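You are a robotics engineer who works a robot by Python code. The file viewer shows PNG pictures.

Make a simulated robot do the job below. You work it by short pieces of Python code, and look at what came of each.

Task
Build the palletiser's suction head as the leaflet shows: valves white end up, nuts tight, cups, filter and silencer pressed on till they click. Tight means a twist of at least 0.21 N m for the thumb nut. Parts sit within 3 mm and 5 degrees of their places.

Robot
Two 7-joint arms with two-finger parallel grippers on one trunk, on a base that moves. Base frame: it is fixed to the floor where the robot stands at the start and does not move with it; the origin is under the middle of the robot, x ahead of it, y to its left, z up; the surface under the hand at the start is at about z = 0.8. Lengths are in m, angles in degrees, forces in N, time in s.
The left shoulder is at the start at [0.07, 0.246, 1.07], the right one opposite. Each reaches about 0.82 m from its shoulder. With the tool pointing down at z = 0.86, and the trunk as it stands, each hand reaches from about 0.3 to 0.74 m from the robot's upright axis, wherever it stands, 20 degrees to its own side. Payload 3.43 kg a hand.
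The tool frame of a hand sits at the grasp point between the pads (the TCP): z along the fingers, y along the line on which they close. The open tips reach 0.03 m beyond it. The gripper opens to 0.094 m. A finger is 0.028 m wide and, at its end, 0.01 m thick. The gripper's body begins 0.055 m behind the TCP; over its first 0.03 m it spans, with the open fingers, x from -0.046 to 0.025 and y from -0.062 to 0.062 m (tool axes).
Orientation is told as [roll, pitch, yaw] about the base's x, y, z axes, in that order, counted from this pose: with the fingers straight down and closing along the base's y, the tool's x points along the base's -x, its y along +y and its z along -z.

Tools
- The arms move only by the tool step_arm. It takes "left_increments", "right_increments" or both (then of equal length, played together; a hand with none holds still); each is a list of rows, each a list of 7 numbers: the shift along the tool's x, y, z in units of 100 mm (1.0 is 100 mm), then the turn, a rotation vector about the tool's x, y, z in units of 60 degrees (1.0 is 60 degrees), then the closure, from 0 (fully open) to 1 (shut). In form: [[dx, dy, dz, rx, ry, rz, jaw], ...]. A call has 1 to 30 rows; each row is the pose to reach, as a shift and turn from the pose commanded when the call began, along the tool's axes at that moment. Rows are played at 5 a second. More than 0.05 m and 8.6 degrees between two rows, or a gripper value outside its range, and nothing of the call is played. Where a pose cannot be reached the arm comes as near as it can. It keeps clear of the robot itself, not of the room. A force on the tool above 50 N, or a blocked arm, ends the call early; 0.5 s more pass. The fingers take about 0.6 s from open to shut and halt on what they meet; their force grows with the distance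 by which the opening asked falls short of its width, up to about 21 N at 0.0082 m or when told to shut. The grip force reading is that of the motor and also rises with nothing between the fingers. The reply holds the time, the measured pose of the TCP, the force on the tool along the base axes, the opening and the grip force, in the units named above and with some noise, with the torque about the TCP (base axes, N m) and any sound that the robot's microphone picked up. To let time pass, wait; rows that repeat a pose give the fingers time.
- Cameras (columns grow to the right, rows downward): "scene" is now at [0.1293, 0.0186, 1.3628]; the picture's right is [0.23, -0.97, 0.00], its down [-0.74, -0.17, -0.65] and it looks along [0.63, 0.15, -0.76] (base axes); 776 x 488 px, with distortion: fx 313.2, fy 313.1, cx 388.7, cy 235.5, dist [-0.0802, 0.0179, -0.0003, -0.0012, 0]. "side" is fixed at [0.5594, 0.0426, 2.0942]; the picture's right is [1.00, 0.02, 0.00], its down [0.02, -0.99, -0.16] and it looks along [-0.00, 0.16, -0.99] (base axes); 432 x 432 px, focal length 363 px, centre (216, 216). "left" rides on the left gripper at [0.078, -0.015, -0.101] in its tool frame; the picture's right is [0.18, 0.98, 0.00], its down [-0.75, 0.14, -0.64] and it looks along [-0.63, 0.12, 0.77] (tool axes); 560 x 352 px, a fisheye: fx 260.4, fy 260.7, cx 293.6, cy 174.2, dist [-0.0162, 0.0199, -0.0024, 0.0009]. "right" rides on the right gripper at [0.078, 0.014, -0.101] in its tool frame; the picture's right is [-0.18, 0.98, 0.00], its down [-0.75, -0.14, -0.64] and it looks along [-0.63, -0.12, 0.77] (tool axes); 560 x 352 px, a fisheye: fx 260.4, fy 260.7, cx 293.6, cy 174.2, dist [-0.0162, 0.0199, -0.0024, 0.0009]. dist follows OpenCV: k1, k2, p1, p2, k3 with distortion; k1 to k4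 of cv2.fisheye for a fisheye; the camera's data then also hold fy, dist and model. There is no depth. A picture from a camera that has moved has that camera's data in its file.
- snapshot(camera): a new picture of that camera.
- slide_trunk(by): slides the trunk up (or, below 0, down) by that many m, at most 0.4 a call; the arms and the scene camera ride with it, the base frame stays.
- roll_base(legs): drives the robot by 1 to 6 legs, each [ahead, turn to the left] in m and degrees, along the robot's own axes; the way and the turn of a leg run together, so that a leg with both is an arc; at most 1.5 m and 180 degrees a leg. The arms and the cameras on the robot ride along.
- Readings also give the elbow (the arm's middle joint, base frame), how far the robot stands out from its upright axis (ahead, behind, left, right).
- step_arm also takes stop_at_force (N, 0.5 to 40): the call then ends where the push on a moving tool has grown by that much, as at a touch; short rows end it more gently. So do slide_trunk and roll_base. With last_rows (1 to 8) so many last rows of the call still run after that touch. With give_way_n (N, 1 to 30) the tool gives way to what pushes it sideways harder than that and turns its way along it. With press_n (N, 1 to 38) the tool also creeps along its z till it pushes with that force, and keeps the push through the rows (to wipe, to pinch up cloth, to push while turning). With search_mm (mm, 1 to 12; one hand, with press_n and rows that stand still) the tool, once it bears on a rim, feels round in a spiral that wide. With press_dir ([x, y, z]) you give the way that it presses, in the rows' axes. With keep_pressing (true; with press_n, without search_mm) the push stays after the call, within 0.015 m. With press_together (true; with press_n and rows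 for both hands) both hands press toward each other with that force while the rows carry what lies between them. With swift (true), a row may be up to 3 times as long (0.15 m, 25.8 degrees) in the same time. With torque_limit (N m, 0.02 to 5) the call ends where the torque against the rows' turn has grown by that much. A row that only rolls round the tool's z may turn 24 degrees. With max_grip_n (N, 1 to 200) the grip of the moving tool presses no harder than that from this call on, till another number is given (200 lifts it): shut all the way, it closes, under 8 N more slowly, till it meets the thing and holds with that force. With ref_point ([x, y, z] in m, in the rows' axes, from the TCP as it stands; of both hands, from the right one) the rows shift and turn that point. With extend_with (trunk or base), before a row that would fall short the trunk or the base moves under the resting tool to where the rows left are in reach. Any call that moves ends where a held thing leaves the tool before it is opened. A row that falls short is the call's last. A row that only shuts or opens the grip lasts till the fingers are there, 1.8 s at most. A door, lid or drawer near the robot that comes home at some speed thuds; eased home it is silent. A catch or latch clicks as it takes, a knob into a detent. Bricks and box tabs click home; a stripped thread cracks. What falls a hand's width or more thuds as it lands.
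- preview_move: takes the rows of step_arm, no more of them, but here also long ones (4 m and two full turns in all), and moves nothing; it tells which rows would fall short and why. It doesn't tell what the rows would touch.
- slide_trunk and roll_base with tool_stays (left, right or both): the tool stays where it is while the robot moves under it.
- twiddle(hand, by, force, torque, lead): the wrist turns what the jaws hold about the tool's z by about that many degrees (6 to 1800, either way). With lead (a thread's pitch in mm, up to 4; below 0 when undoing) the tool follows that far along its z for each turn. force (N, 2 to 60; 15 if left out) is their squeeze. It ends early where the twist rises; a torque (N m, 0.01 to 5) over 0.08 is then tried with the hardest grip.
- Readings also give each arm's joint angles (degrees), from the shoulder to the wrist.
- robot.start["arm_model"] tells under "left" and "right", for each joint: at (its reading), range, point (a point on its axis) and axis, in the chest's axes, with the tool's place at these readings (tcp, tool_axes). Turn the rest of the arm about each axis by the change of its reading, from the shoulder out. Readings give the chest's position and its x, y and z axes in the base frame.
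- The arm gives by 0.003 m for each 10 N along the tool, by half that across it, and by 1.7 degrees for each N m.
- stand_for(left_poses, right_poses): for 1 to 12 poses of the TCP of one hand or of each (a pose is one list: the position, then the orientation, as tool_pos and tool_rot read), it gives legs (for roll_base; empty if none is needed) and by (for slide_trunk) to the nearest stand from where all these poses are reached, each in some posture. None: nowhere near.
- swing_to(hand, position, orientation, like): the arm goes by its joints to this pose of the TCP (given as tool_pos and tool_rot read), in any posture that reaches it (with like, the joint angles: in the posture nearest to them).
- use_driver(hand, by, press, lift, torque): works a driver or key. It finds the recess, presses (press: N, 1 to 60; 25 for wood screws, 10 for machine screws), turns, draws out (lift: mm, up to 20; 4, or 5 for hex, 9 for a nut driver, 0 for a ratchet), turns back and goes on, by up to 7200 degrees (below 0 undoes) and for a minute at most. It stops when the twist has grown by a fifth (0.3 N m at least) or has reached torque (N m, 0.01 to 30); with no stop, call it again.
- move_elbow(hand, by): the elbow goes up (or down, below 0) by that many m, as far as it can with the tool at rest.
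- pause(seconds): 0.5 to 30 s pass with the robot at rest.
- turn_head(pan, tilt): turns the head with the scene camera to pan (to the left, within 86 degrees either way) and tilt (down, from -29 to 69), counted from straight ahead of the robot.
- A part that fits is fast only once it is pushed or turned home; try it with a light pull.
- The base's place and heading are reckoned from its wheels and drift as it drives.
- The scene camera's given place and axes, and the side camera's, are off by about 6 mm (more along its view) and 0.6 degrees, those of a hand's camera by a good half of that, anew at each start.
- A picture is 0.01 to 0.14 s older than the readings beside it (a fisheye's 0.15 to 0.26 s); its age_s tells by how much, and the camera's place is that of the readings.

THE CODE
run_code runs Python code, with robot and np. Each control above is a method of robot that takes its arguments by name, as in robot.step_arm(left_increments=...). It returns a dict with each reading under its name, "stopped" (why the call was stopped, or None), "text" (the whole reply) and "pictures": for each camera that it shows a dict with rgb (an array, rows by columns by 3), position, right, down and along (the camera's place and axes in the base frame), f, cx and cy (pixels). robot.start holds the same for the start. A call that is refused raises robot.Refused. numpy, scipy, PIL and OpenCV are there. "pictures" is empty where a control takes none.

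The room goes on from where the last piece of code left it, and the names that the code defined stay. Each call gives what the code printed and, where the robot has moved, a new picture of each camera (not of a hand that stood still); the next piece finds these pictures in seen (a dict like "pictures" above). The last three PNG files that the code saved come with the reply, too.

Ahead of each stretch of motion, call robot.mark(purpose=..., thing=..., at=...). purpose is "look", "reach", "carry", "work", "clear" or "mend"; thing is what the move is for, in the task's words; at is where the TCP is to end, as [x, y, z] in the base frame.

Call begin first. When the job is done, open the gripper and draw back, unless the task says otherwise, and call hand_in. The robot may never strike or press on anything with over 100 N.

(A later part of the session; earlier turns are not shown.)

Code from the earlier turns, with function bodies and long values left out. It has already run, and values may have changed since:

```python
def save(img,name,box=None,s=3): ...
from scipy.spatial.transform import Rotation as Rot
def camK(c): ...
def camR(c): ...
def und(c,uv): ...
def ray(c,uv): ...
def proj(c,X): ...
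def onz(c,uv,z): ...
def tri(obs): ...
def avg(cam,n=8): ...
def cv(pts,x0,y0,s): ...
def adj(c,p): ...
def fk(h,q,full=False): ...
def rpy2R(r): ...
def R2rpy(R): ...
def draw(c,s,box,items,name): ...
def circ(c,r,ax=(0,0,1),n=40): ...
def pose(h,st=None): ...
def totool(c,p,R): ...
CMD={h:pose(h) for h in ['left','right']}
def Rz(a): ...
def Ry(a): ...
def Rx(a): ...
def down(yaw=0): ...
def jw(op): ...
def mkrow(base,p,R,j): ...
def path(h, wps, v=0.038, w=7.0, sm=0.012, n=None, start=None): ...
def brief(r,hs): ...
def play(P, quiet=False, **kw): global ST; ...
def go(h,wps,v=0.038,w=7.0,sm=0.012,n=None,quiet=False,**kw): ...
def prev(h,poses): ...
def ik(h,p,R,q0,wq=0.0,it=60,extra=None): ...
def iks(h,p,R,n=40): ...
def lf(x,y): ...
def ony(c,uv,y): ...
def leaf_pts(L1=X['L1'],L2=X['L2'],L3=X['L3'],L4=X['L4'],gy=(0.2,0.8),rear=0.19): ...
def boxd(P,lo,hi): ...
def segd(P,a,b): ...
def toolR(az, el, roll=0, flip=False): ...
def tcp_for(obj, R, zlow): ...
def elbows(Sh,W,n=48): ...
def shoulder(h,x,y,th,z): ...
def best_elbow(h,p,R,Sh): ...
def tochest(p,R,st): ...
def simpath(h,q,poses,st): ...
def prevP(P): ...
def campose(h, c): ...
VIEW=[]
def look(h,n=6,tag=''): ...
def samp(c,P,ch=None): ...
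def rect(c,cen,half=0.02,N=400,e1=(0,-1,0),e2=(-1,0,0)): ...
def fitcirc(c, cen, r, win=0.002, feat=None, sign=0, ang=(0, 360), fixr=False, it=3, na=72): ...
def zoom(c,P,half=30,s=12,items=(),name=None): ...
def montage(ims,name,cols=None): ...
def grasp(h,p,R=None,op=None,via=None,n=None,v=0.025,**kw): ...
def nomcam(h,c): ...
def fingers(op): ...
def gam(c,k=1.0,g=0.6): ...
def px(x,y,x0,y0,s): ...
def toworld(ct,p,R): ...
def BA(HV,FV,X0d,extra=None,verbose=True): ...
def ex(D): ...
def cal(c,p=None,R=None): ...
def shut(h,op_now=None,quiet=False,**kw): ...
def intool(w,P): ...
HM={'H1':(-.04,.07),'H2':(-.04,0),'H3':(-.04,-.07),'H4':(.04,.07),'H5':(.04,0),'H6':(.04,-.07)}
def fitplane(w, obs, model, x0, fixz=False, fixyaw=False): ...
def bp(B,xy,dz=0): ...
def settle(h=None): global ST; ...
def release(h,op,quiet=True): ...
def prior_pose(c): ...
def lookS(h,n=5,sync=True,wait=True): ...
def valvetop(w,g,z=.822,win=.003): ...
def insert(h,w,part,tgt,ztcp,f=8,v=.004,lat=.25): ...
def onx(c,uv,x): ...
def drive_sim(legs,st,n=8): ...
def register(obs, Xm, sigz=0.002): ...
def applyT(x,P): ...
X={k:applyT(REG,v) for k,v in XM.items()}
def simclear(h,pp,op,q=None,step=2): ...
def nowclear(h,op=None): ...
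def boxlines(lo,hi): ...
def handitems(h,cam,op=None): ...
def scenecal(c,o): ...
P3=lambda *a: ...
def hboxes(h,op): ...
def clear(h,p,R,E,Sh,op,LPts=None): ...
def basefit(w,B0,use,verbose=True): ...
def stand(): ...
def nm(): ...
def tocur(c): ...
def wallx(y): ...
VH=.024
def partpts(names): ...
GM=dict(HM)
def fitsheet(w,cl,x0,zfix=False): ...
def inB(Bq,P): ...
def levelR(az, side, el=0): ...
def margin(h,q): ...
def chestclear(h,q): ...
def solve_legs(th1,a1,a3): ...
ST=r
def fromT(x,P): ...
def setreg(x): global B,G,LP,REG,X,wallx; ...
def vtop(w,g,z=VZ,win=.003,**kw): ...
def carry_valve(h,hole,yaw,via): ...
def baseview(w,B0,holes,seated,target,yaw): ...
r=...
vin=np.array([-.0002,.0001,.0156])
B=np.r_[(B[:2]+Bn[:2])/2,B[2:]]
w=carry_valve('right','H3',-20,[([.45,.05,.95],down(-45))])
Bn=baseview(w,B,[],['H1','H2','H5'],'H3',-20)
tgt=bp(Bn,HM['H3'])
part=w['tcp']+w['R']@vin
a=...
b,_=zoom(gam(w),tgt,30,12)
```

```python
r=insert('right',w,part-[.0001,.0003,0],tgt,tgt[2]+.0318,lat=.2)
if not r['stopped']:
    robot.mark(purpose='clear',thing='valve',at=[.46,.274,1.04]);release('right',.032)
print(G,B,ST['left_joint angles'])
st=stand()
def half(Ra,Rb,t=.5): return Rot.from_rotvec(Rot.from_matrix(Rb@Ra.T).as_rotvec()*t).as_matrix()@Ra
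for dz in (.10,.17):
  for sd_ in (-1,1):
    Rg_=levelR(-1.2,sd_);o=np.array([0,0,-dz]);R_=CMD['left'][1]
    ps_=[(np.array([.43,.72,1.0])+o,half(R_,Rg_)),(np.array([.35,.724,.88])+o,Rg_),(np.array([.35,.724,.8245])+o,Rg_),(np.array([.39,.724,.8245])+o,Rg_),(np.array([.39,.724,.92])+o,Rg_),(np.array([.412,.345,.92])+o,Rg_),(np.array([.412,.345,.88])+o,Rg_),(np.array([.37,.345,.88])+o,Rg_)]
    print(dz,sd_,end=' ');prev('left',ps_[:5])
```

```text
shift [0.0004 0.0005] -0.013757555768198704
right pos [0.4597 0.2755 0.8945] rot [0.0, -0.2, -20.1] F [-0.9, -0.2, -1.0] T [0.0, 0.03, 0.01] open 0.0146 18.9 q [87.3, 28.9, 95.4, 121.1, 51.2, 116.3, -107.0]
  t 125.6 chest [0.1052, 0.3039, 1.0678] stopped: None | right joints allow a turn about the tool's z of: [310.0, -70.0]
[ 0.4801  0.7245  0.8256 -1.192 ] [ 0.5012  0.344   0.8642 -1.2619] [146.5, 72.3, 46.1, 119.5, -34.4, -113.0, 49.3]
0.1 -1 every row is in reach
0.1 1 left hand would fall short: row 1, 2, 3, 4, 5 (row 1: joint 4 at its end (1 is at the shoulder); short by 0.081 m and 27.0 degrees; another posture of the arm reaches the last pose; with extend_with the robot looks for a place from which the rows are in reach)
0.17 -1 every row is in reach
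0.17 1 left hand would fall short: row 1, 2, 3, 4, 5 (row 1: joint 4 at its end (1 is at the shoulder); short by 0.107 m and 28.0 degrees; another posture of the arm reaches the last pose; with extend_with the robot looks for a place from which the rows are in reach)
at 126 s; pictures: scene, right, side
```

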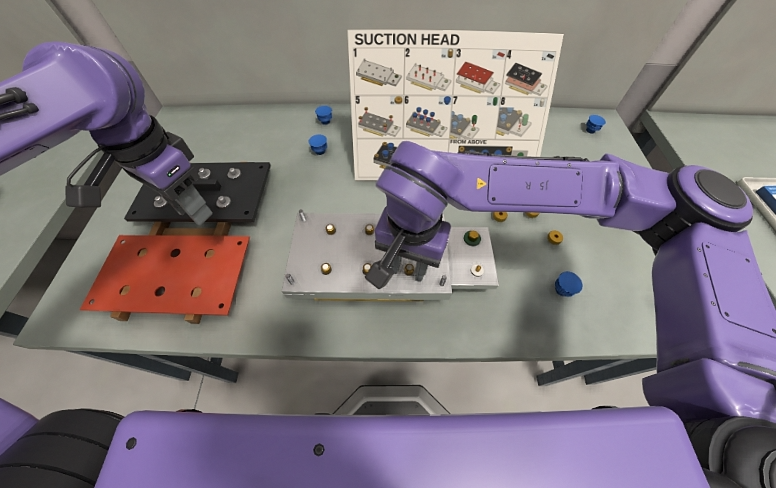

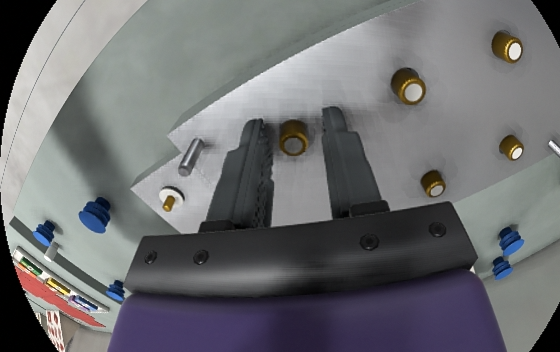

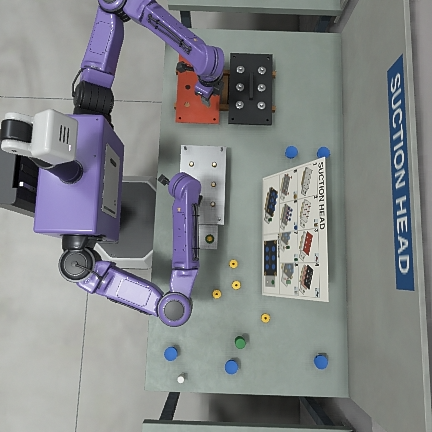

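```python
for dz in (.08,.12,.15,.18):
    Rg_=levelR(-1.2,-1);o=np.array([0,0,-dz]);R_=CMD['left'][1]
    ps_=[(np.array([.43,.72,1.0])+o,half(R_,Rg_)),(np.array([.35,.724,.88])+o,Rg_),(np.array([.35,.724,.8245])+o,Rg_),(np.array([.39,.724,.8245])+o,Rg_),(np.array([.39,.724,.92])+o,Rg_),(np.array([.40,.53,.92])+o,Rg_),(np.array([.412,.345,.92])+o,Rg_),(np.array([.412,.345,.88])+o,Rg_),(np.array([.37,.345,.88])+o,Rg_),(np.array([.37,.40,.95])+o,Rg_),(np.array([.45,.65,1.02])+o,half(Rg_,down(-1))),(np.array([.675,.72,.95])+o,down(-91))]
    print(dz,end=' ');prev('left',ps_)
```

```text
0.08 left hand would fall short: row 6, 7, 8, 9, 10, 11, 12 (row 6: joint 4 at its end (1 is at the shoulder); short by 0.12 m and 0.0 degrees; another posture of the arm reaches the last pose; with extend_with the robot looks for a place from which the rows are in reach)
0.12 left hand would fall short: row 7, 8, 9, 11, 12 (row 7: joint 1, 2 at its end (1 is at the shoulder); short by 0.012 m and 0.0 degrees; another posture of the arm reaches the last pose; with extend_with the robot looks for a place from which the rows are in reach)
0.15 left hand would fall short: row 7, 8, 9, 11, 12 (row 7: joint 1, 2 at its end (1 is at the shoulder); short by 0.014 m and 0.0 degrees; another posture of the arm reaches the last pose; with extend_with the robot looks for a place from which the rows are in reach)
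0.18 left hand would fall short: row 7, 8, 9, 11, 12 (row 7: joint 1, 2 at its end (1 is at the shoulder); short by 0.02 m and 0.0 degrees; another posture of the arm reaches the last pose; with extend_with the robot looks for a place from which the rows are in reach)
at 126 s; pictures: scene, side
```

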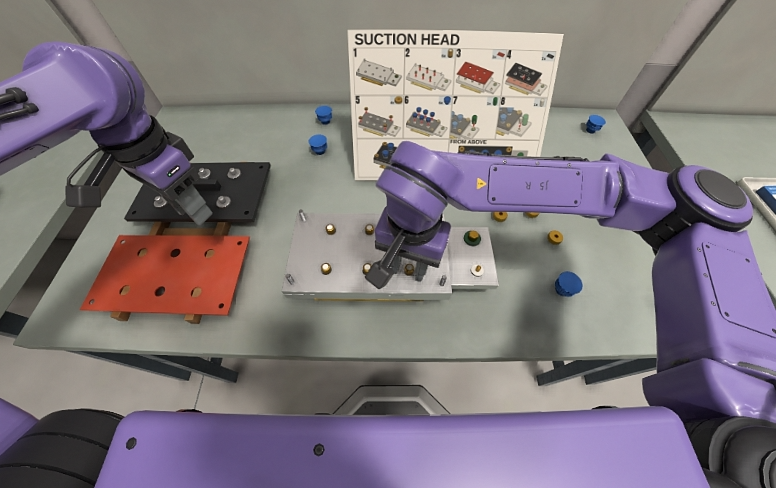

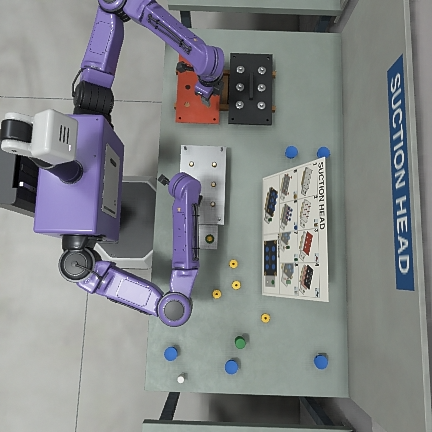

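```python
st=stand();DZ=.16;Wst=(st[0],st[1],st[2],st[3]+DZ);qL=np.array(ST['left_joint angles'])
def fkw(h,q,st):
    p,R,pts,_,_=fk(h,q,True);Q=Rz(st[2]);c=np.array([st[0],st[1],st[3]]);return Q@p+c,Q@R,pts@Q.T+c
cands=[]
for sd_ in (-1,1):
    Rg_=levelR(-1.2,sd_);p0=np.array([.33,.724,.875])
    pp=path('left',[([.345,.724,.8245],Rg_),([.39,.724,.8245],Rg_),([.39,.724,.92],Rg_),([.412,.345,.92],Rg_),([.412,.345,.88],Rg_),([.37,.345,.88],Rg_)],v=.04,sm=0,start=(p0,Rg_))
    for q0 in iks('left',*tochest(p0,Rg_,Wst),120):
        o=simpath('left',q0,pp,Wst)
        if max(e for _,e in o)>1e-3: continue
        qs=np.linspace(qL,q0,21);Pw=np.array([fkw('left',q,Wst)[0] for q in qs]);dev=segd(Pw,Pw[0],Pw[-1]).max()
        cands.append((round(float(dev),3),sd_,round(float(Pw[:,2].min()),3),round(min(margin('left',q) for q,_ in o),1),round(min(chestclear('left',q) for q,_ in o),3),round(min(chestclear('left',q) for q in qs),3),np.round(q0),np.round(o[-1][0]),float(np.abs(q0-qL).sum().round())))
cands.sort(key=lambda a:a[-1]);last=None
for c_ in cands:
    if last is None or np.abs(c_[6]-last).max()>8: print(c_);last=c_[6]
```

```text
(0.136, 1, 0.875, 0.0, 0.068, 0.168, array([  95.,  103.,   -5.,  113.,  109., -102.,   98.]), array([  25.,   26.,   66.,  111.,  160., -138.,   65.]), 344.0)
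(0.139, 1, 0.875, 0.0, 0.068, 0.164, array([ 111.,   94.,  -25.,  113.,  121., -112.,  102.]), array([  25.,   26.,   66.,  111.,  160., -138.,   65.]), 344.0)
(0.16, 1, 0.875, 0.0, 0.068, 0.148, array([  45.,   87.,   38.,  113.,  129., -120.,  106.]), array([  25.,   26.,   66.,  111.,  160., -139.,   66.]), 360.0)
(0.158, 1, 0.875, 0.0, 0.068, 0.149, array([  55.,   86.,   27.,  113.,  131., -122.,  107.]), array([  25.,   26.,   66.,  111.,  160., -138.,   65.]), 363.0)
(0.16, 1, 0.875, 0.0, 0.068, 0.147, array([  73.,   76.,    4.,  113.,  148., -137.,  117.]), array([  25.,   26.,   66.,  111.,  160., -138.,   65.]), 401.0)
(0.14, -1, 0.875, 0.0, 0.068, 0.164, array([ 102.,   96.,  -16.,  113.,  118., -110.,  -79.]), array([  25.,   26.,   66.,  111.,  160., -138., -115.]), 420.0)
(0.16, -1, 0.875, 0.0, 0.068, 0.148, array([  44.,   87.,   39.,  113.,  129., -120.,  -74.]), array([  25.,   26.,   66.,  111.,  160., -139., -114.]), 425.0)
(0.136, -1, 0.875, 0.0, 0.068, 0.168, array([  95.,  102.,   -5.,  113.,  110., -102.,  -81.]), array([  25.,   26.,   66.,  111.,  160., -138., -115.]), 425.0)
(0.16, -1, 0.875, 0.0, 0.068, 0.148, array([  44.,   87.,   39.,  113.,  129., -120.,  -74.]), array([  25.,   26.,   66.,  111.,  160., -139., -114.]), 425.0)
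(0.158, -1, 0.875, 0.0, 0.068, 0.149, array([  55.,   86.,   27.,  113.,  131., -122.,  -73.]), array([  25.,   26.,   66.,  111.,  160., -138., -115.]), 428.0)
(0.158, -1, 0.875, 0.0, 0.068, 0.149, array([  70.,   81.,   10.,  113.,  139., -129.,  -68.]), array([  25.,   26.,   66.,  111.,  160., -138., -115.]), 436.0)
(0.169, 1, 0.875, 11.9, 0.076, 0.143, array([ -11.,   88.,   95.,  113.,  126., -117.,  105.]), array([  -2.,   31.,   93.,  111.,  122., -105.,   43.]), 448.0)
(0.162, -1, 0.875, 0.0, 0.068, 0.146, array([  73.,   70.,    0.,  113.,  161., -147.,  -54.]), array([  25.,   26.,   66.,  111.,  160., -138., -115.]), 461.0)
(0.165, -1, 0.875, 11.9, 0.074, 0.145, array([  16.,   88.,   68.,  113.,  127., -118.,  -75.]), array([  14.,   30.,   77.,  111.,  142., -123., -127.]), 466.0)
(0.163, -1, 0.875, 0.0, 0.068, 0.145, array([  73.,   69.,   -1.,  113.,  164., -150.,  -51.]), array([  25.,   26.,   66.,  111.,  160., -138., -115.]), 466.0)
(0.172, 1, 0.875, 11.9, 0.061, 0.142, array([ -29.,   88.,  113.,  113.,  125., -116.,  104.]), array([-14.,  29., 104., 111., 109., -93.,  38.]), 483.0)
(0.214, -1, 0.853, 12.0, 0.07, 0.237, array([  35.,   88.,   48.,  113., -133.,  119.,   25.]), array([  22.,   27.,   69.,  111., -125.,  134.,  -38.]), 491.0)
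(0.168, -1, 0.875, 11.9, 0.078, 0.143, array([  -7.,   88.,   91.,  113.,  126., -117.,  -75.]), array([  -0.,   31.,   91.,  111.,  124., -107., -136.]), 511.0)
(0.177, 1, 0.875, 0.0, 0.043, 0.14, array([ -62.,   87.,  147.,  113.,  122., -114.,  103.]), array([-26.,  25., 116., 111.,  95., -80.,  36.]), 541.0)
(0.22, -1, 0.851, 12.0, 0.077, 0.233, array([   5.,   88.,   78.,  113., -133.,  118.,   26.]), array([   5.,   31.,   86.,  111., -124.,  113.,  -27.]), 548.0)
(0.172, -1, 0.875, 11.9, 0.06, 0.142, array([ -31.,   88.,  115.,  113.,  125., -116.,  -76.]), array([ -15.,   29.,  105.,  111.,  108.,  -92., -142.]), 556.0)
(0.221, -1, 0.875, 0.0, 0.065, 0.231, array([  73.,   65.,   -2.,  113., -145.,  160.,   -2.]), array([  33.,   22.,   58.,  111., -131.,  153.,  -49.]), 571.0)
(0.173, -1, 0.875, 11.9, 0.052, 0.141, array([ -40.,   88.,  124.,  113.,  124., -116.,  -76.]), array([ -20.,   28.,  111.,  111.,  102.,  -87., -143.]), 574.0)
(0.221, -1, 0.875, 0.0, 0.065, 0.23, array([  73.,   65.,   -3.,  113., -146.,  161.,   -4.]), array([  33.,   22.,   58.,  111., -131.,  153.,  -49.]), 575.0)
(0.174, -1, 0.875, 11.9, 0.05, 0.141, array([ -42.,   88.,  127.,  113.,  124., -115.,  -76.]), array([ -21.,   27.,  112.,  111.,  100.,  -85., -144.]), 578.0)
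(0.222, -1, 0.875, 0.0, 0.065, 0.23, array([  73.,   64.,   -3.,  113., -148.,  164.,   -6.]), array([  33.,   22.,   58.,  111., -131.,  153.,  -49.]), 584.0)
(0.223, -1, 0.849, 12.0, 0.061, 0.231, array([ -22.,   88.,  106.,  113., -133.,  116.,   27.]), array([ -14.,   29.,  104.,  111., -127.,   93.,  -17.]), 602.0)
(0.177, -1, 0.875, 0.0, 0.043, 0.14, array([ -62.,   87.,  147.,  113.,  122., -114.,  -77.]), array([ -26.,   25.,  116.,  111.,   95.,  -80., -144.]), 614.0)
(0.225, -1, 0.848, 12.0, 0.046, 0.23, array([ -39.,   88.,  123.,  113., -133.,  116.,   27.]), array([ -24.,   26.,  115.,  111., -130.,   82.,  -11.]), 634.0)
(0.227, -1, 0.847, 1.7, 0.033, 0.229, array([ -53.,   87.,  137.,  113., -133.,  115.,   28.]), array([ -31.,   23.,  122.,  111., -134.,   75.,   -6.]), 660.0)
(0.228, -1, 0.846, 0.0, 0.032, 0.228, array([ -61.,   87.,  146.,  113., -133.,  114.,   28.]), array([ -32.,   22.,  122.,  111., -134.,   74.,   -6.]), 675.0)
at 126 s; pictures: none, as the robot has not moved
```

```python
RG=levelR(-1.2,1);p0=np.array([.32,.727,.885])
qlike,e=ik('left',*tochest(p0,RG,Wst),[-3,88,88,113,126,-117,105]);print(np.round(qlike),e,R2rpy(RG),np.abs(rpy2R(R2rpy(RG))-RG).max())
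for q in np.linspace(qL,qlike,9):
    p_,R_,pts=fkw('left',q,Wst);print(np.round(p_,3),np.round(R_[:,2],2),np.round(pts[3],2),np.round(pts[5],2))
```

```text
[  -5.   90.   87.  114.  127. -120.  106.] 1.0101314609859506e-06 [ 90.    0.  -91.2] 3.5735303605122226e-16
[0.523 0.618 1.141] [-0. -0. -1.] [0.26 0.82 1.31] [0.52 0.62 1.33]
[0.454 0.571 1.08 ] [-0.45 -0.29 -0.84] [0.27 0.82 1.27] [0.54 0.63 1.24]
[0.395 0.535 1.066] [-0.72 -0.54 -0.44] [0.27 0.83 1.24] [0.53 0.64 1.15]
[0.367 0.516 1.076] [-0.71 -0.7   0.06] [0.26 0.83 1.21] [0.5  0.65 1.06]
[0.37  0.518 1.082] [-0.42 -0.77  0.49] [0.24 0.83 1.19] [0.45 0.66 0.99]
[0.389 0.543 1.064] [ 0.04 -0.72  0.7 ] [0.22 0.83 1.18] [0.38 0.68 0.93]
[0.4   0.59  1.016] [ 0.52 -0.56  0.64] [0.2  0.84 1.18] [0.3  0.7  0.89]
[0.381 0.653 0.949] [ 0.87 -0.32  0.37] [0.18 0.84 1.19] [0.21 0.71 0.88]
[0.32  0.727 0.885] [ 1.   -0.02 -0.  ] [0.17 0.84 1.2 ] [0.13 0.73 0.89]
at 126 s; pictures: none, as the robot has not moved
```

```python
def sync(h): CMD[h]=pose(h)
robot.mark(purpose='clear',thing='valve',at=[.46,.275,1.055])
r=robot.slide_trunk(by=DZ);ST=r;brief(r,['left','right']);sync('left');sync('right')
robot.mark(purpose='reach',thing='gasket',at=[.39,.727,.8245])
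r=robot.swing_to(hand='left',position=[float(v) for v in p0],orientation=[90.,0.,-91.2],like=[float(v) for v in qlike]);ST=r;brief(r,['left','right']);print(r['left_elbow']);sync('left');sync('right')
ps_=[(np.array([.345,.727,.8245]),RG),(np.array([.39,.727,.8245]),RG),(np.array([.39,.727,.92]),RG),(np.array([.40,.53,.92]),RG),(np.array([.412,.346,.92]),RG),(np.array([.412,.346,.88]),RG),(np.array([.37,.346,.88]),RG),(np.array([.37,.346,.95]),RG)]
prev('left',ps_)
```

```text
left pos [0.5218 0.6187 1.14  ] rot [-0.2, 0.2, -29.5] F [-0.1, 0.1, -0.6] T [-0.01, 0.04, -0.01] open 0.0315 0.0 q [145.5, 72.6, 47.5, 119.4, -34.1, -113.8, 49.8]
right pos [0.461  0.2762 1.053 ] rot [-0.1, -0.1, -20.1] F [-0.9, 0.5, -0.8] T [0.0, -0.01, 0.04] open 0.0318 0.0 q [86.5, 28.7, 95.9, 121.0, 50.2, 117.1, -107.5]
  t 128.8 chest [0.1062, 0.3037, 1.2275] stopped: None | 
left pos [0.321  0.7279 0.8853] rot [90.0, -0.3, -91.4] F [0.1, 0.1, 0.7] T [-0.01, 0.03, -0.04] open 0.0315 0.1 q [21.9, 90.4, 60.3, 114.3, 126.3, -119.3, 106.5]
right pos [0.4607 0.276  1.0535] rot [-0.1, -0.1, -20.1] F [0.0, 0.3, 0.0] T [-0.02, 0.01, -0.01] open 0.0318 0.1 q [86.0, 28.7, 96.3, 121.0, 49.6, 117.6, -107.8]
  t 133.4 chest [0.1051, 0.3047, 1.228] stopped: None | 
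[0.1722, 0.8403, 1.1988]
every row is in reach
at 133 s; pictures: scene, right, left, side
```

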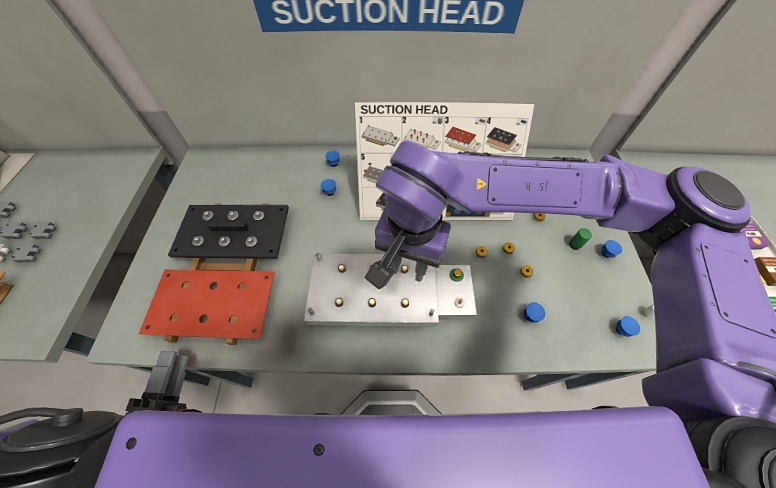

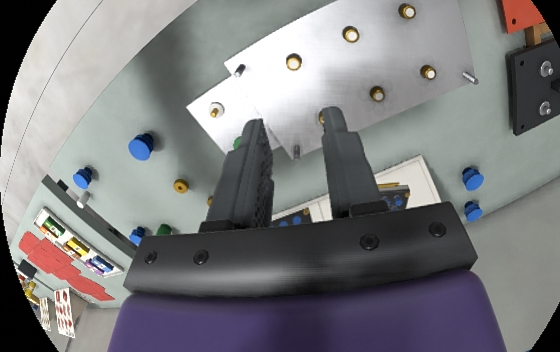

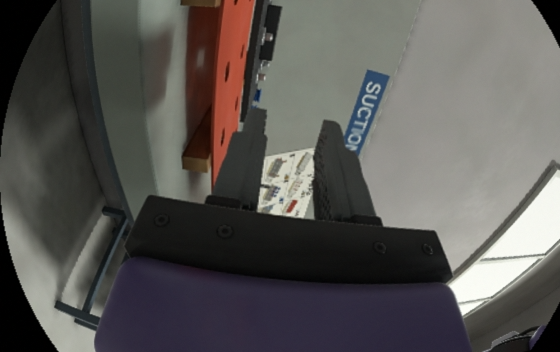

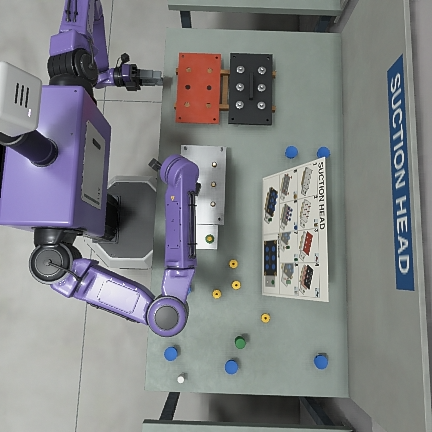

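```python
gm=bp(G,(-.08,0));print(gm)
pl=path('left',[([.335,.7275,.845],RG,jw(.013)),([.358,.727,.8265],RG,jw(.013))],v=.018)
pr=path('right',[([.505,.335,1.045],down(-1))],v=.02,n=len(pl))
r=play({'left':pl,'right':pr})
wl=lookS('left');wr=lookS('right',n=12,wait=False)
im=np.rot90(gam(wl,1.2,.75)['rgb'][:230,170:400],1);save(im,nm(),None,6)
save(gam(wr,1,.9)['rgb'],nm(),None,3)
```

```text
[0.4001 0.7262 0.8256]
left pos [0.3571 0.7263 0.8263] rot [89.8, 0.4, -91.0] F [0.6, 0.0, 0.5] T [0.0, -0.01, -0.01] open 0.0127 0.0 q [24.2, 78.5, 61.3, 102.3, 132.5, -117.4, 106.6]
right pos [0.5045 0.335  1.0476] rot [0.2, 0.3, -1.1] F [-0.3, 0.0, -0.4] T [-0.01, 0.02, -0.01] open 0.0318 0.1 q [89.2, 16.4, 92.4, 104.0, 53.3, 112.4, -128.6]
  t 135.3 chest [0.105, 0.3048, 1.228] stopped: None | left joints allow a turn about the tool's z of: [290.0, -60.0] / right joints allow a turn about the tool's z of: [340.0, -50.0]
view 37 left cam-tcp [0.3594 0.7252 0.8271] [ 89.75   0.38 -91.04] cmd [0.358  0.727  0.8265] meas [0.357  0.7263 0.8264]
view 38 right cam-tcp [0.5047 0.336  1.0472] [ 0.28  0.32 -1.12] cmd [0.505 0.335 1.045] meas [0.5045 0.335  1.0476]
at 136 s; pictures: scene, right, left, side, p024.png, p025.png
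```

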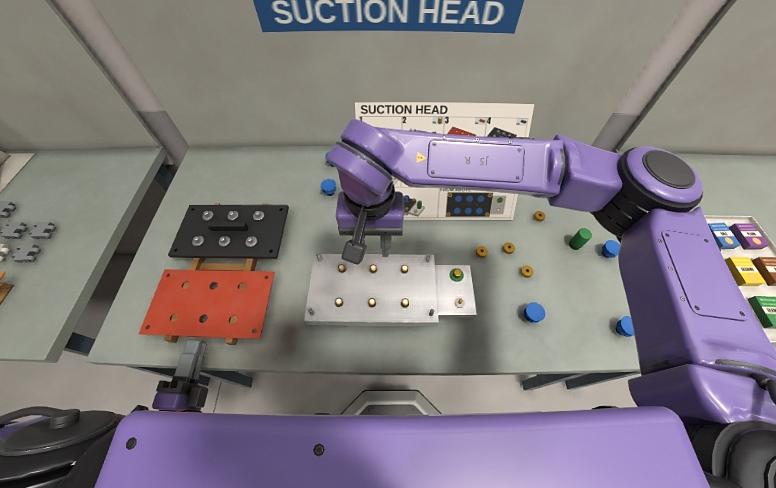

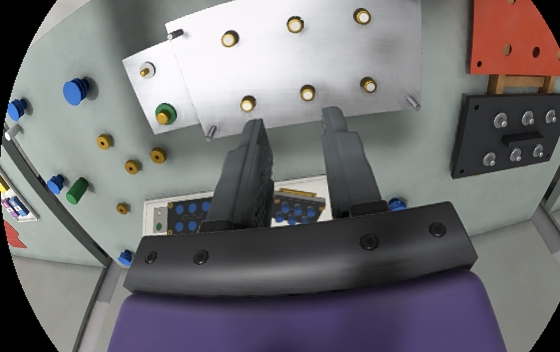

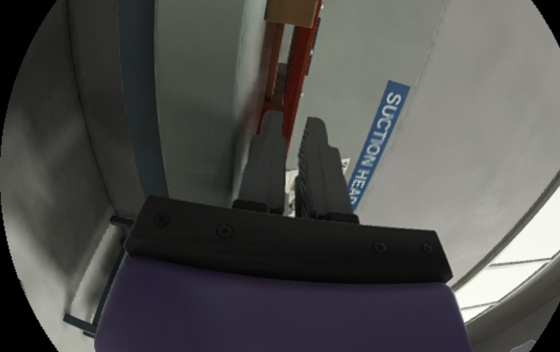

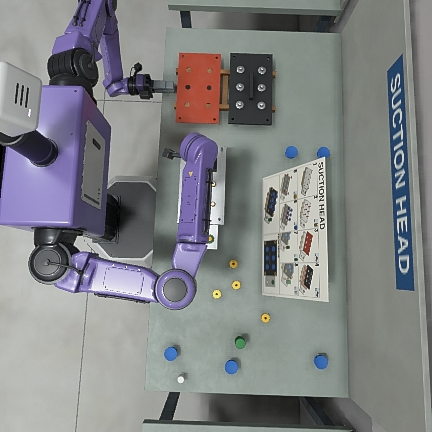

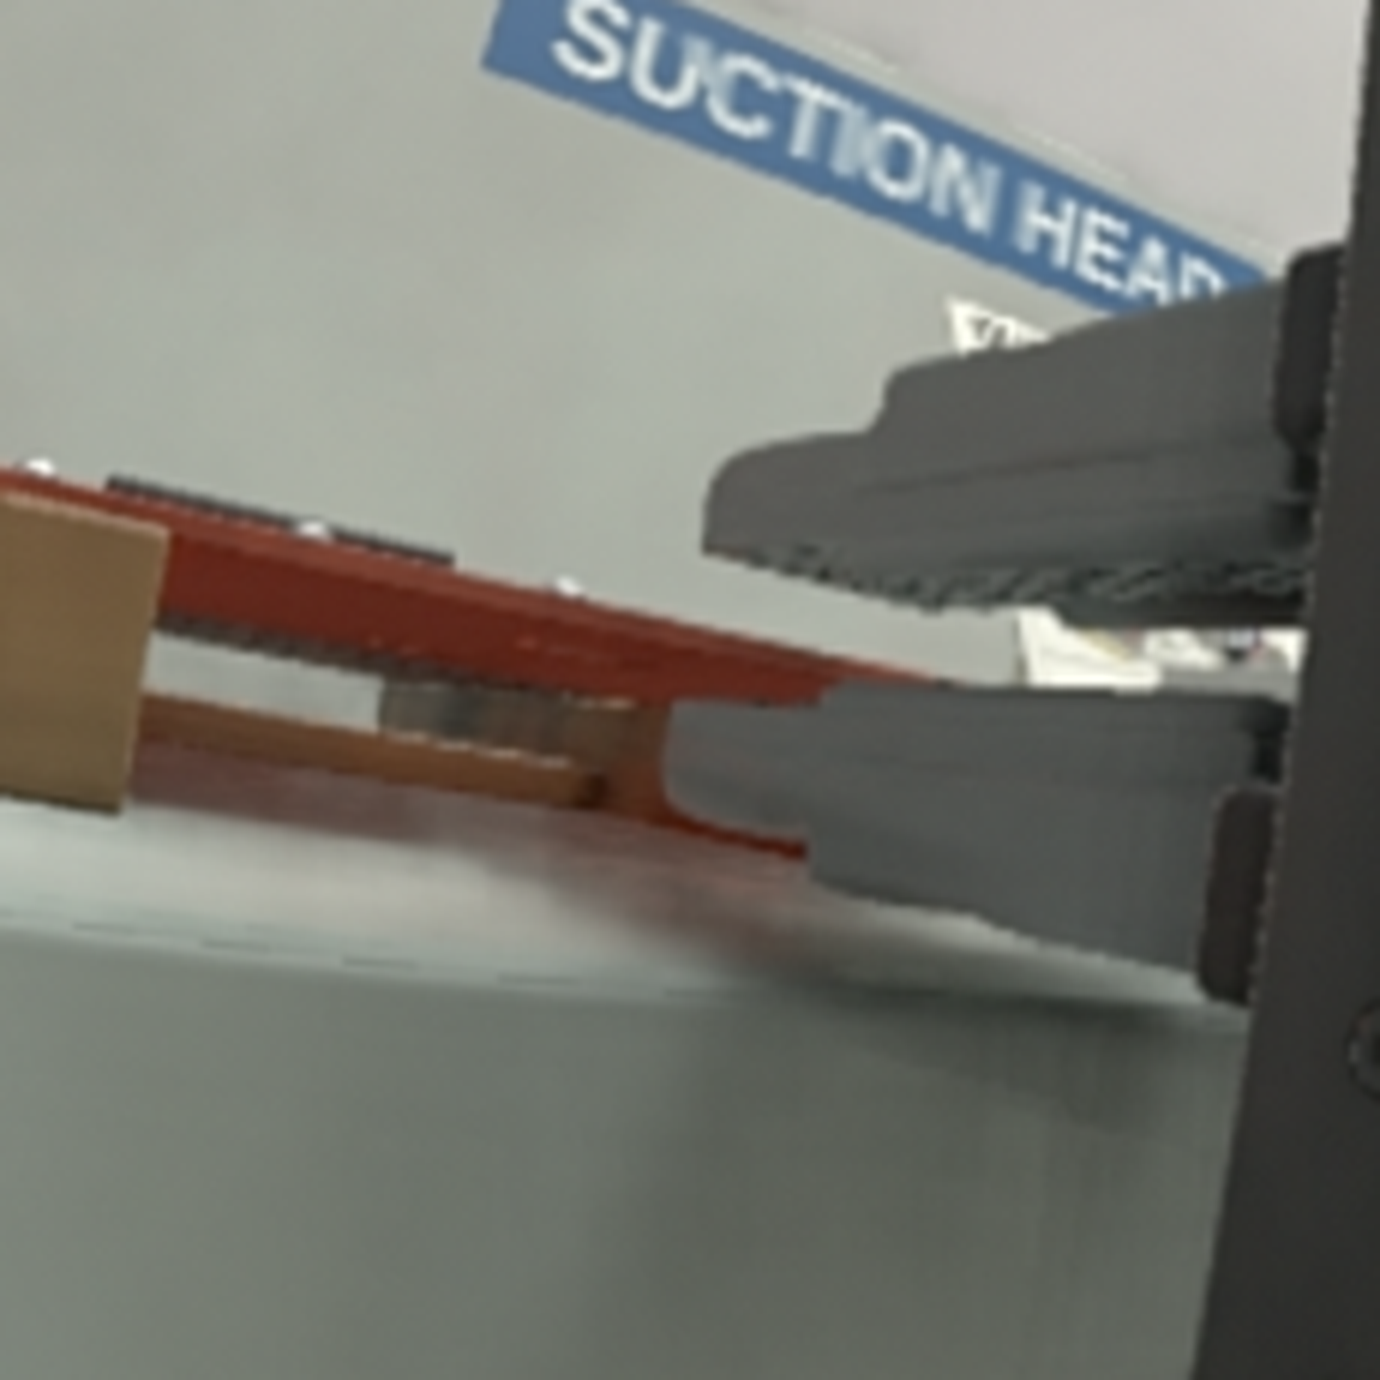

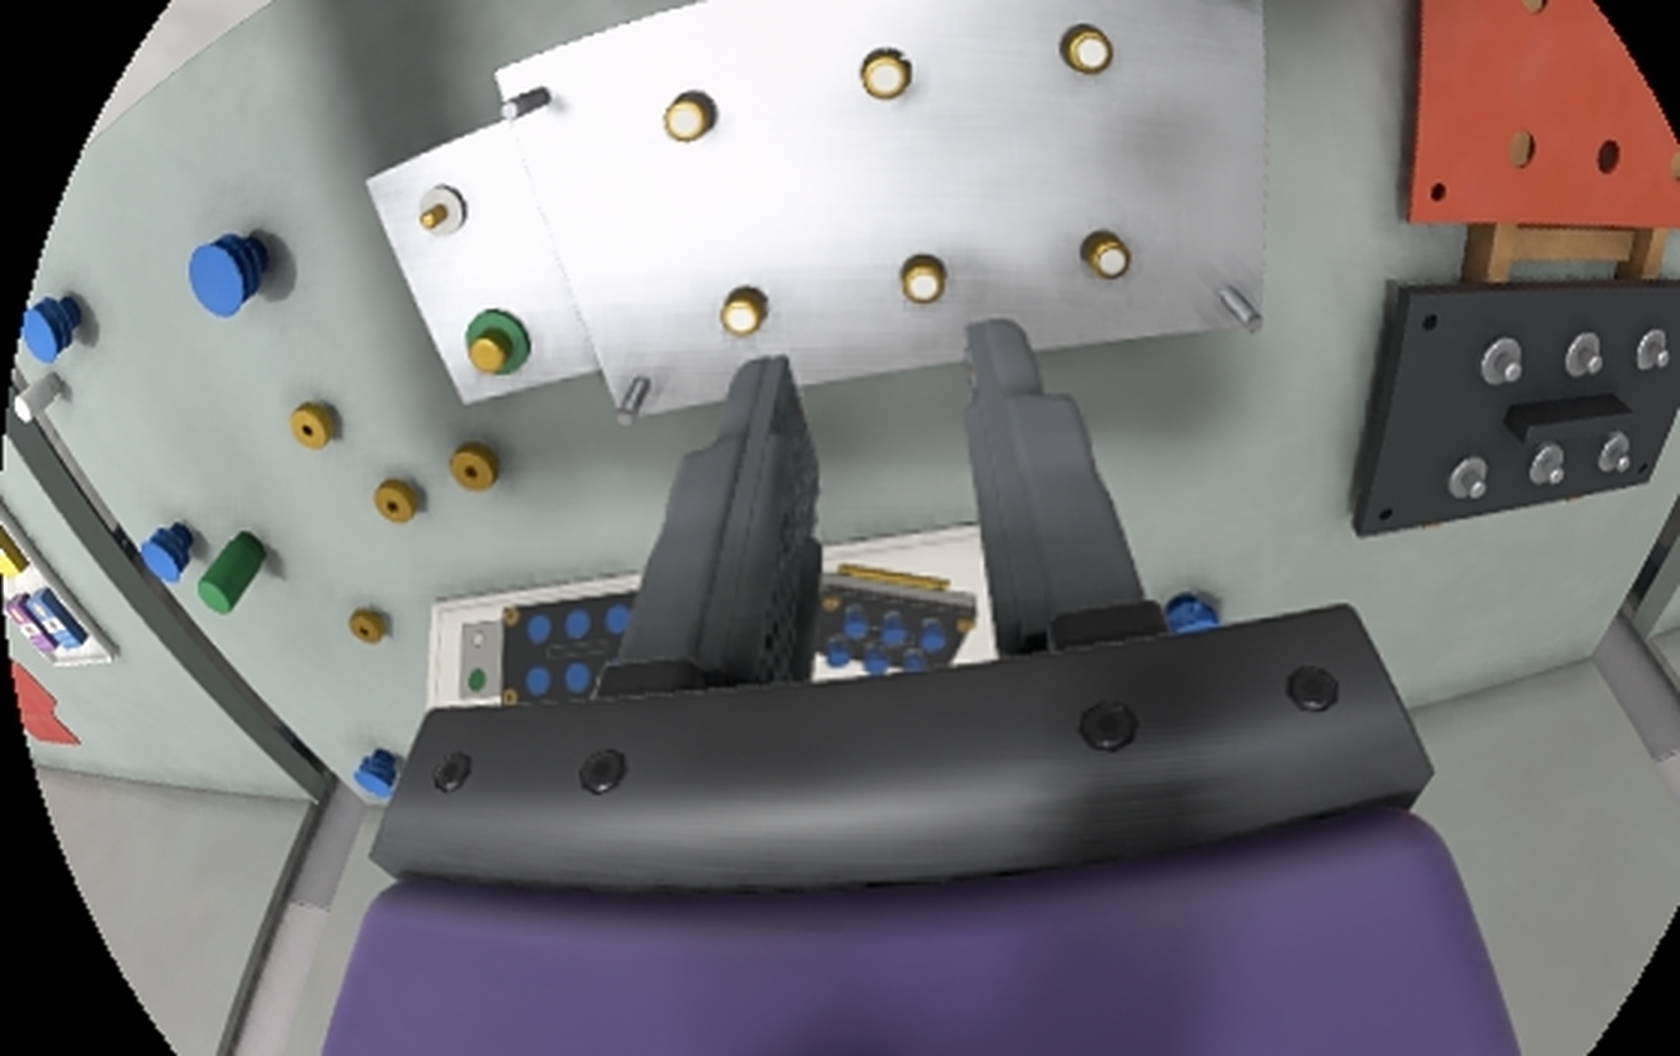

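```python
def rp(x,y): return (170+229-(y/6-.5),x/6-.5)
def onplane(c,uv,p0,n):
    d=ray(c,uv);o=np.asarray(c['position']);return o+d*(((p0-o)@n)/(d@n))[:,None]
nrm=Rz(G[3])@[1,0,0]
print('top',onplane(wl,[rp(2,467),rp(450,568),rp(700,625)],gm,nrm))
print('bottom',onplane(wl,[rp(175,533),rp(450,592)],gm,nrm))
print('batten',onplane(wl,[rp(168,528),rp(121,814)],gm-.010*nrm,nrm))
print('table edge',onplane(wl,[rp(300,955),rp(700,995)],gm-.0592*nrm,nrm),wl['tcp'])
ed=lambda dz:np.array([bp(G,(-.08,t),dz) for t in np.linspace(-.1,.1,30)])
draw(gam(wl,1.3,.7),8,(240,0,350,170),[(ed(0),(0,255,0),'l'),(ed(-.002),(0,255,255),'l')],nm())
```

```text
top [[0.4017 0.8039 0.8284]
 [0.4008 0.7595 0.8285]
 [0.4002 0.7316 0.8283]]
bottom [[0.4014 0.7867 0.8261]
 [0.4008 0.7591 0.8262]]
batten [[0.3914 0.7888 0.8255]
 [0.3914 0.7887 0.8014]]
table edge [[0.3421 0.7841 0.7996]
 [0.3416 0.7584 0.7995]] [0.3582 0.7257 0.8268]
at 136 s; pictures: p026.png
```

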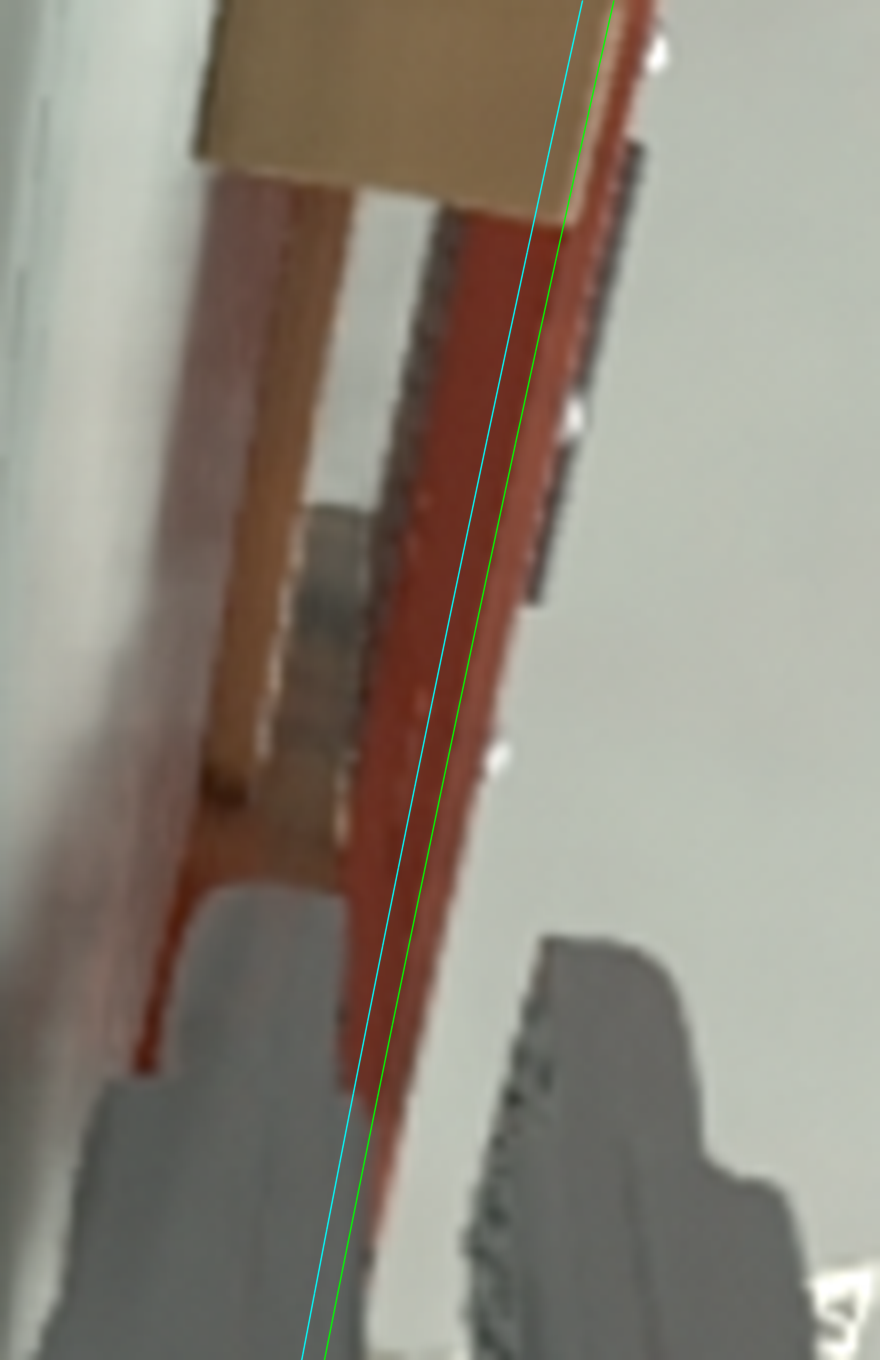

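```python
pg=np.array([.391,.7263,.8272])
robot.mark(purpose='reach',thing='gasket',at=[float(v) for v in pg])
r=go('left',[(pg,RG)],v=.005,stop_at_force=4)
if not r['stopped']:
    r=shut('left')
    wl=lookS('left',wait=False)
    im=np.rot90(gam(wl,1.2,.75)['rgb'][:230,170:400],1);save(im,nm(),None,5)
    print(r['text'])
```

```text
left pos [0.3897 0.7259 0.8258] rot [90.3, -0.1, -91.0] F [0.4, 0.5, 0.7] T [0.05, 0.0, 0.02] open 0.0127 0.0 q [28.0, 78.2, 62.1, 101.7, 131.0, -111.8, 104.6]
  t 138.0 chest [0.1051, 0.3047, 1.228] stopped: None | left joints allow a turn about the tool's z of: [290.0, -70.0]
left pos [0.3898 0.7263 0.8262] rot [90.3, 0.0, -91.0] F [0.1, 0.5, 3.2] T [0.08, 0.02, -0.03] open 0.0029 21.3 q [28.1, 78.4, 62.1, 101.8, 130.9, -111.6, 104.4]
  t 139.2 chest [0.1048, 0.3045, 1.2281] stopped: None | left joints allow a turn about the tool's z of: [290.0, -70.0]
view 39 left cam-tcp [0.3909 0.7258 0.8281] [ 90.3   -0.12 -90.97] cmd [0.391  0.7263 0.8272] meas [0.3898 0.7263 0.8262]
clock: 139.2
left_tool_pos: [0.3898, 0.7263, 0.8262]
left_tool_rot: [90.3, 0.0, -91.0]
left_ft_force: [0.1, 0.5, 3.2]
left_mean force: [0.0, 0.19, 0.83]
left_ft_torque: [0.08, 0.02, -0.03]
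left_opening: 0.0029
left_gripper_force: 21.3
left_joint angles: [28.1, 78.4, 62.1, 101.8, 130.9, -111.6, 104.4]
left_elbow: [0.2042, 0.8272, 1.1452]
right_tool_pos: [0.5043, 0.3348, 1.0477]
right_tool_rot: [0.2, 0.2, -1.1]
right_ft_force: [0.4, 0.2, 0.6]
right_mean force: [0.1, 0.08, 0.09]
right_ft_torque: [0.0, 0.0, -0.05]
right_opening: 0.0318
right_gripper_force: 0.1
right_joint angles: [89.2, 16.4, 92.4, 104.0, 53.3, 112.4, -128.5]
right_elbow: [0.4557, 0.0018, 1.225]
left joints allow a turn about the tool's z of: [290.0, -70.0]
trunk travel left (down, up): [-0.807, 0.033]
robot x, y, heading: [0.1073, 0.3044, -0.5]
stands out: [0.46, 0.272, 0.59, 0.352]
chest position: [0.1048, 0.3045, 1.2281]
chest axes: [[1.0, -0.0069, 0.0001], [0.0069, 1.0, 0.0], [-0.0001, 0.0, 1.0]]
head pan, tilt: [-0.1, 58.0]
at 139 s; pictures: scene, left, side, p027.png
```

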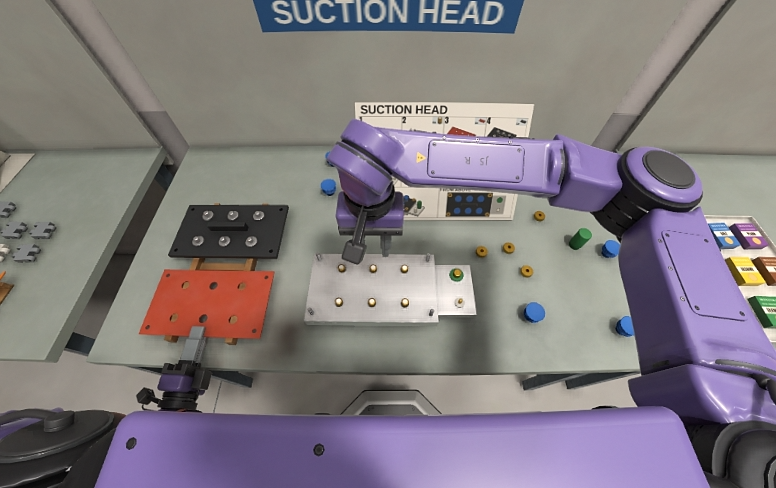

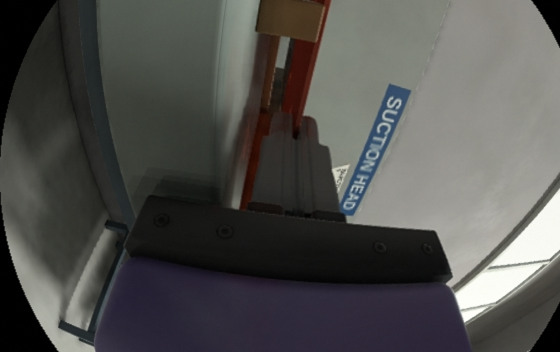

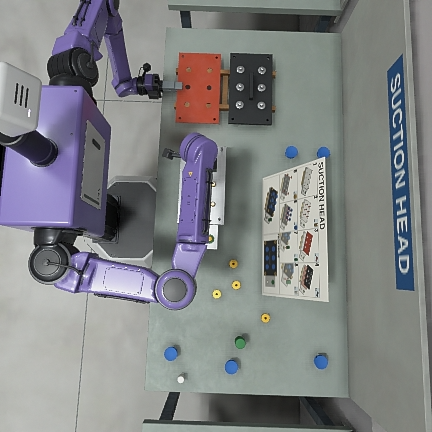

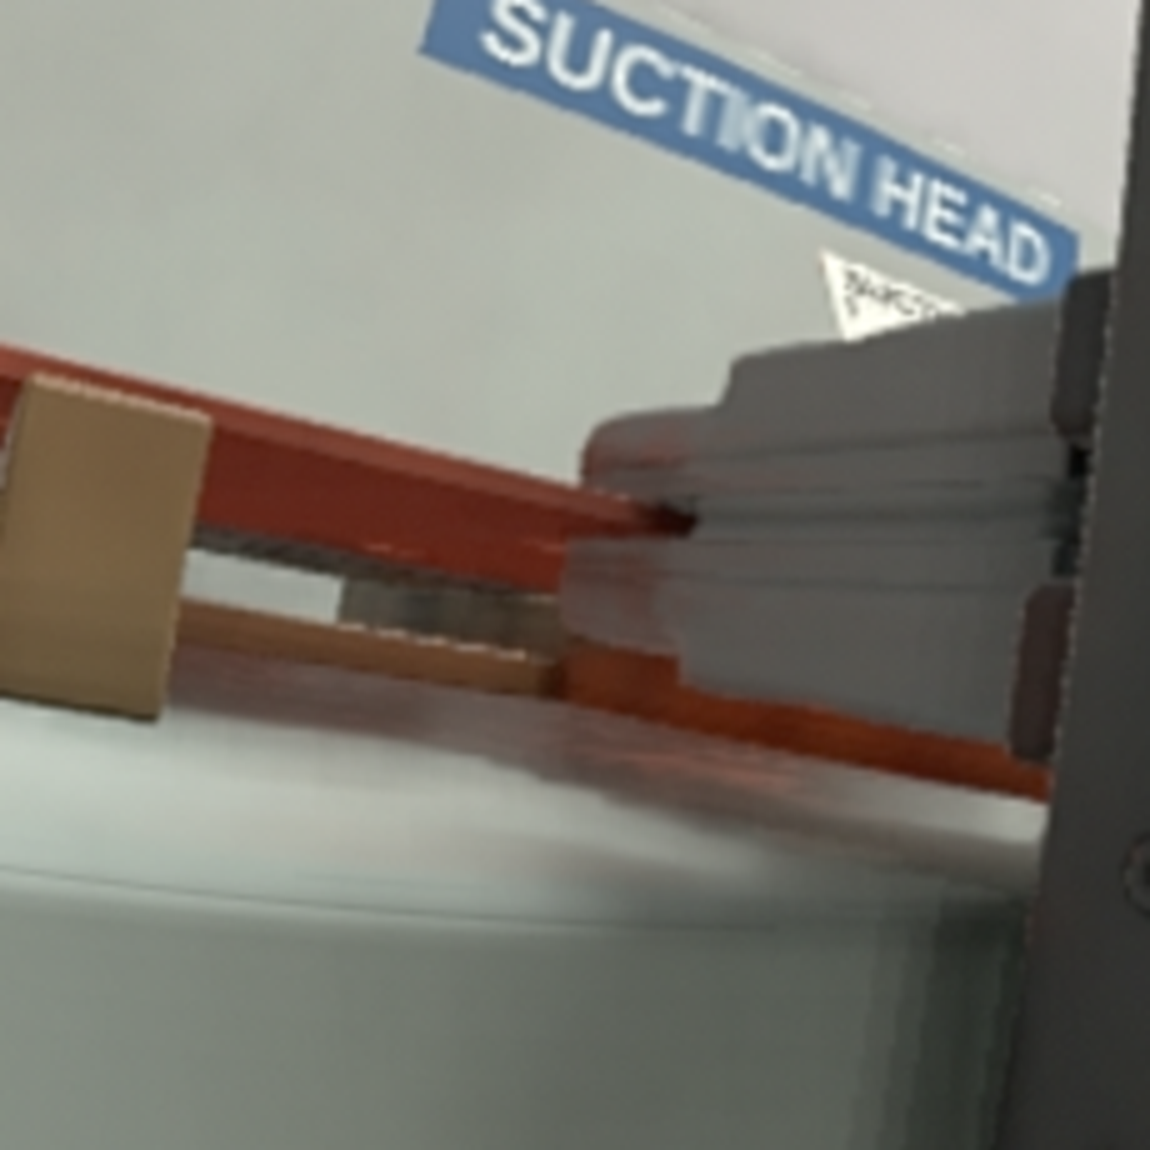

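```python
pG,RGg=CMD['left'][0].copy(),CMD['left'][1].copy()
robot.mark(purpose='carry',thing='gasket',at=[.411,.346,.88])
r=go('left',[(pG+[0,0,.05],RGg),([.395,.70,.922],),([.397,.64,.925],)],v=.025,sm=.012)
wl=lookS('left');wr=lookS('right',wait=False);print(ST['text'].split('\n')[3:7])
im=np.rot90(gam(wl,1.2,.75)['rgb'][:230,170:400],1);save(im,nm(),None,5)
save(gam(wr,1,.9)['rgb'],nm(),(330,0,560,200),6)
```

```text
left pos [0.3957 0.6414 0.9239] rot [90.0, -0.1, -91.3] F [-0.8, 1.1, -1.2] T [0.04, 0.14, 0.0] open 0.0029 20.8 q [35.1, 90.1, 60.0, 130.2, 124.8, -103.2, 82.1]
  t 141.3 chest [0.1052, 0.3049, 1.228] stopped: None | left joints allow a turn about the tool's z of: [250.0, -90.0]
view 40 left cam-tcp [0.3967 0.6427 0.9254] [ 89.99  -0.31 -91.3 ] cmd [0.397 0.64  0.925] meas [0.3959 0.6411 0.924 ]
view 41 right cam-tcp [0.505  0.3355 1.047 ] [ 0.27  0.33 -1.13] cmd [0.5046 0.3355 1.0474] meas [0.5048 0.3345 1.0474]
['left_ft_force: [-0.4, -0.5, -1.0]', 'left_mean force: [0.0, 0.02, -1.06]', 'left_ft_torque: [0.0, 0.14, -0.01]', 'left_opening: 0.0029']
at 142 s; pictures: scene, left, side, p028.png, p029.png
```

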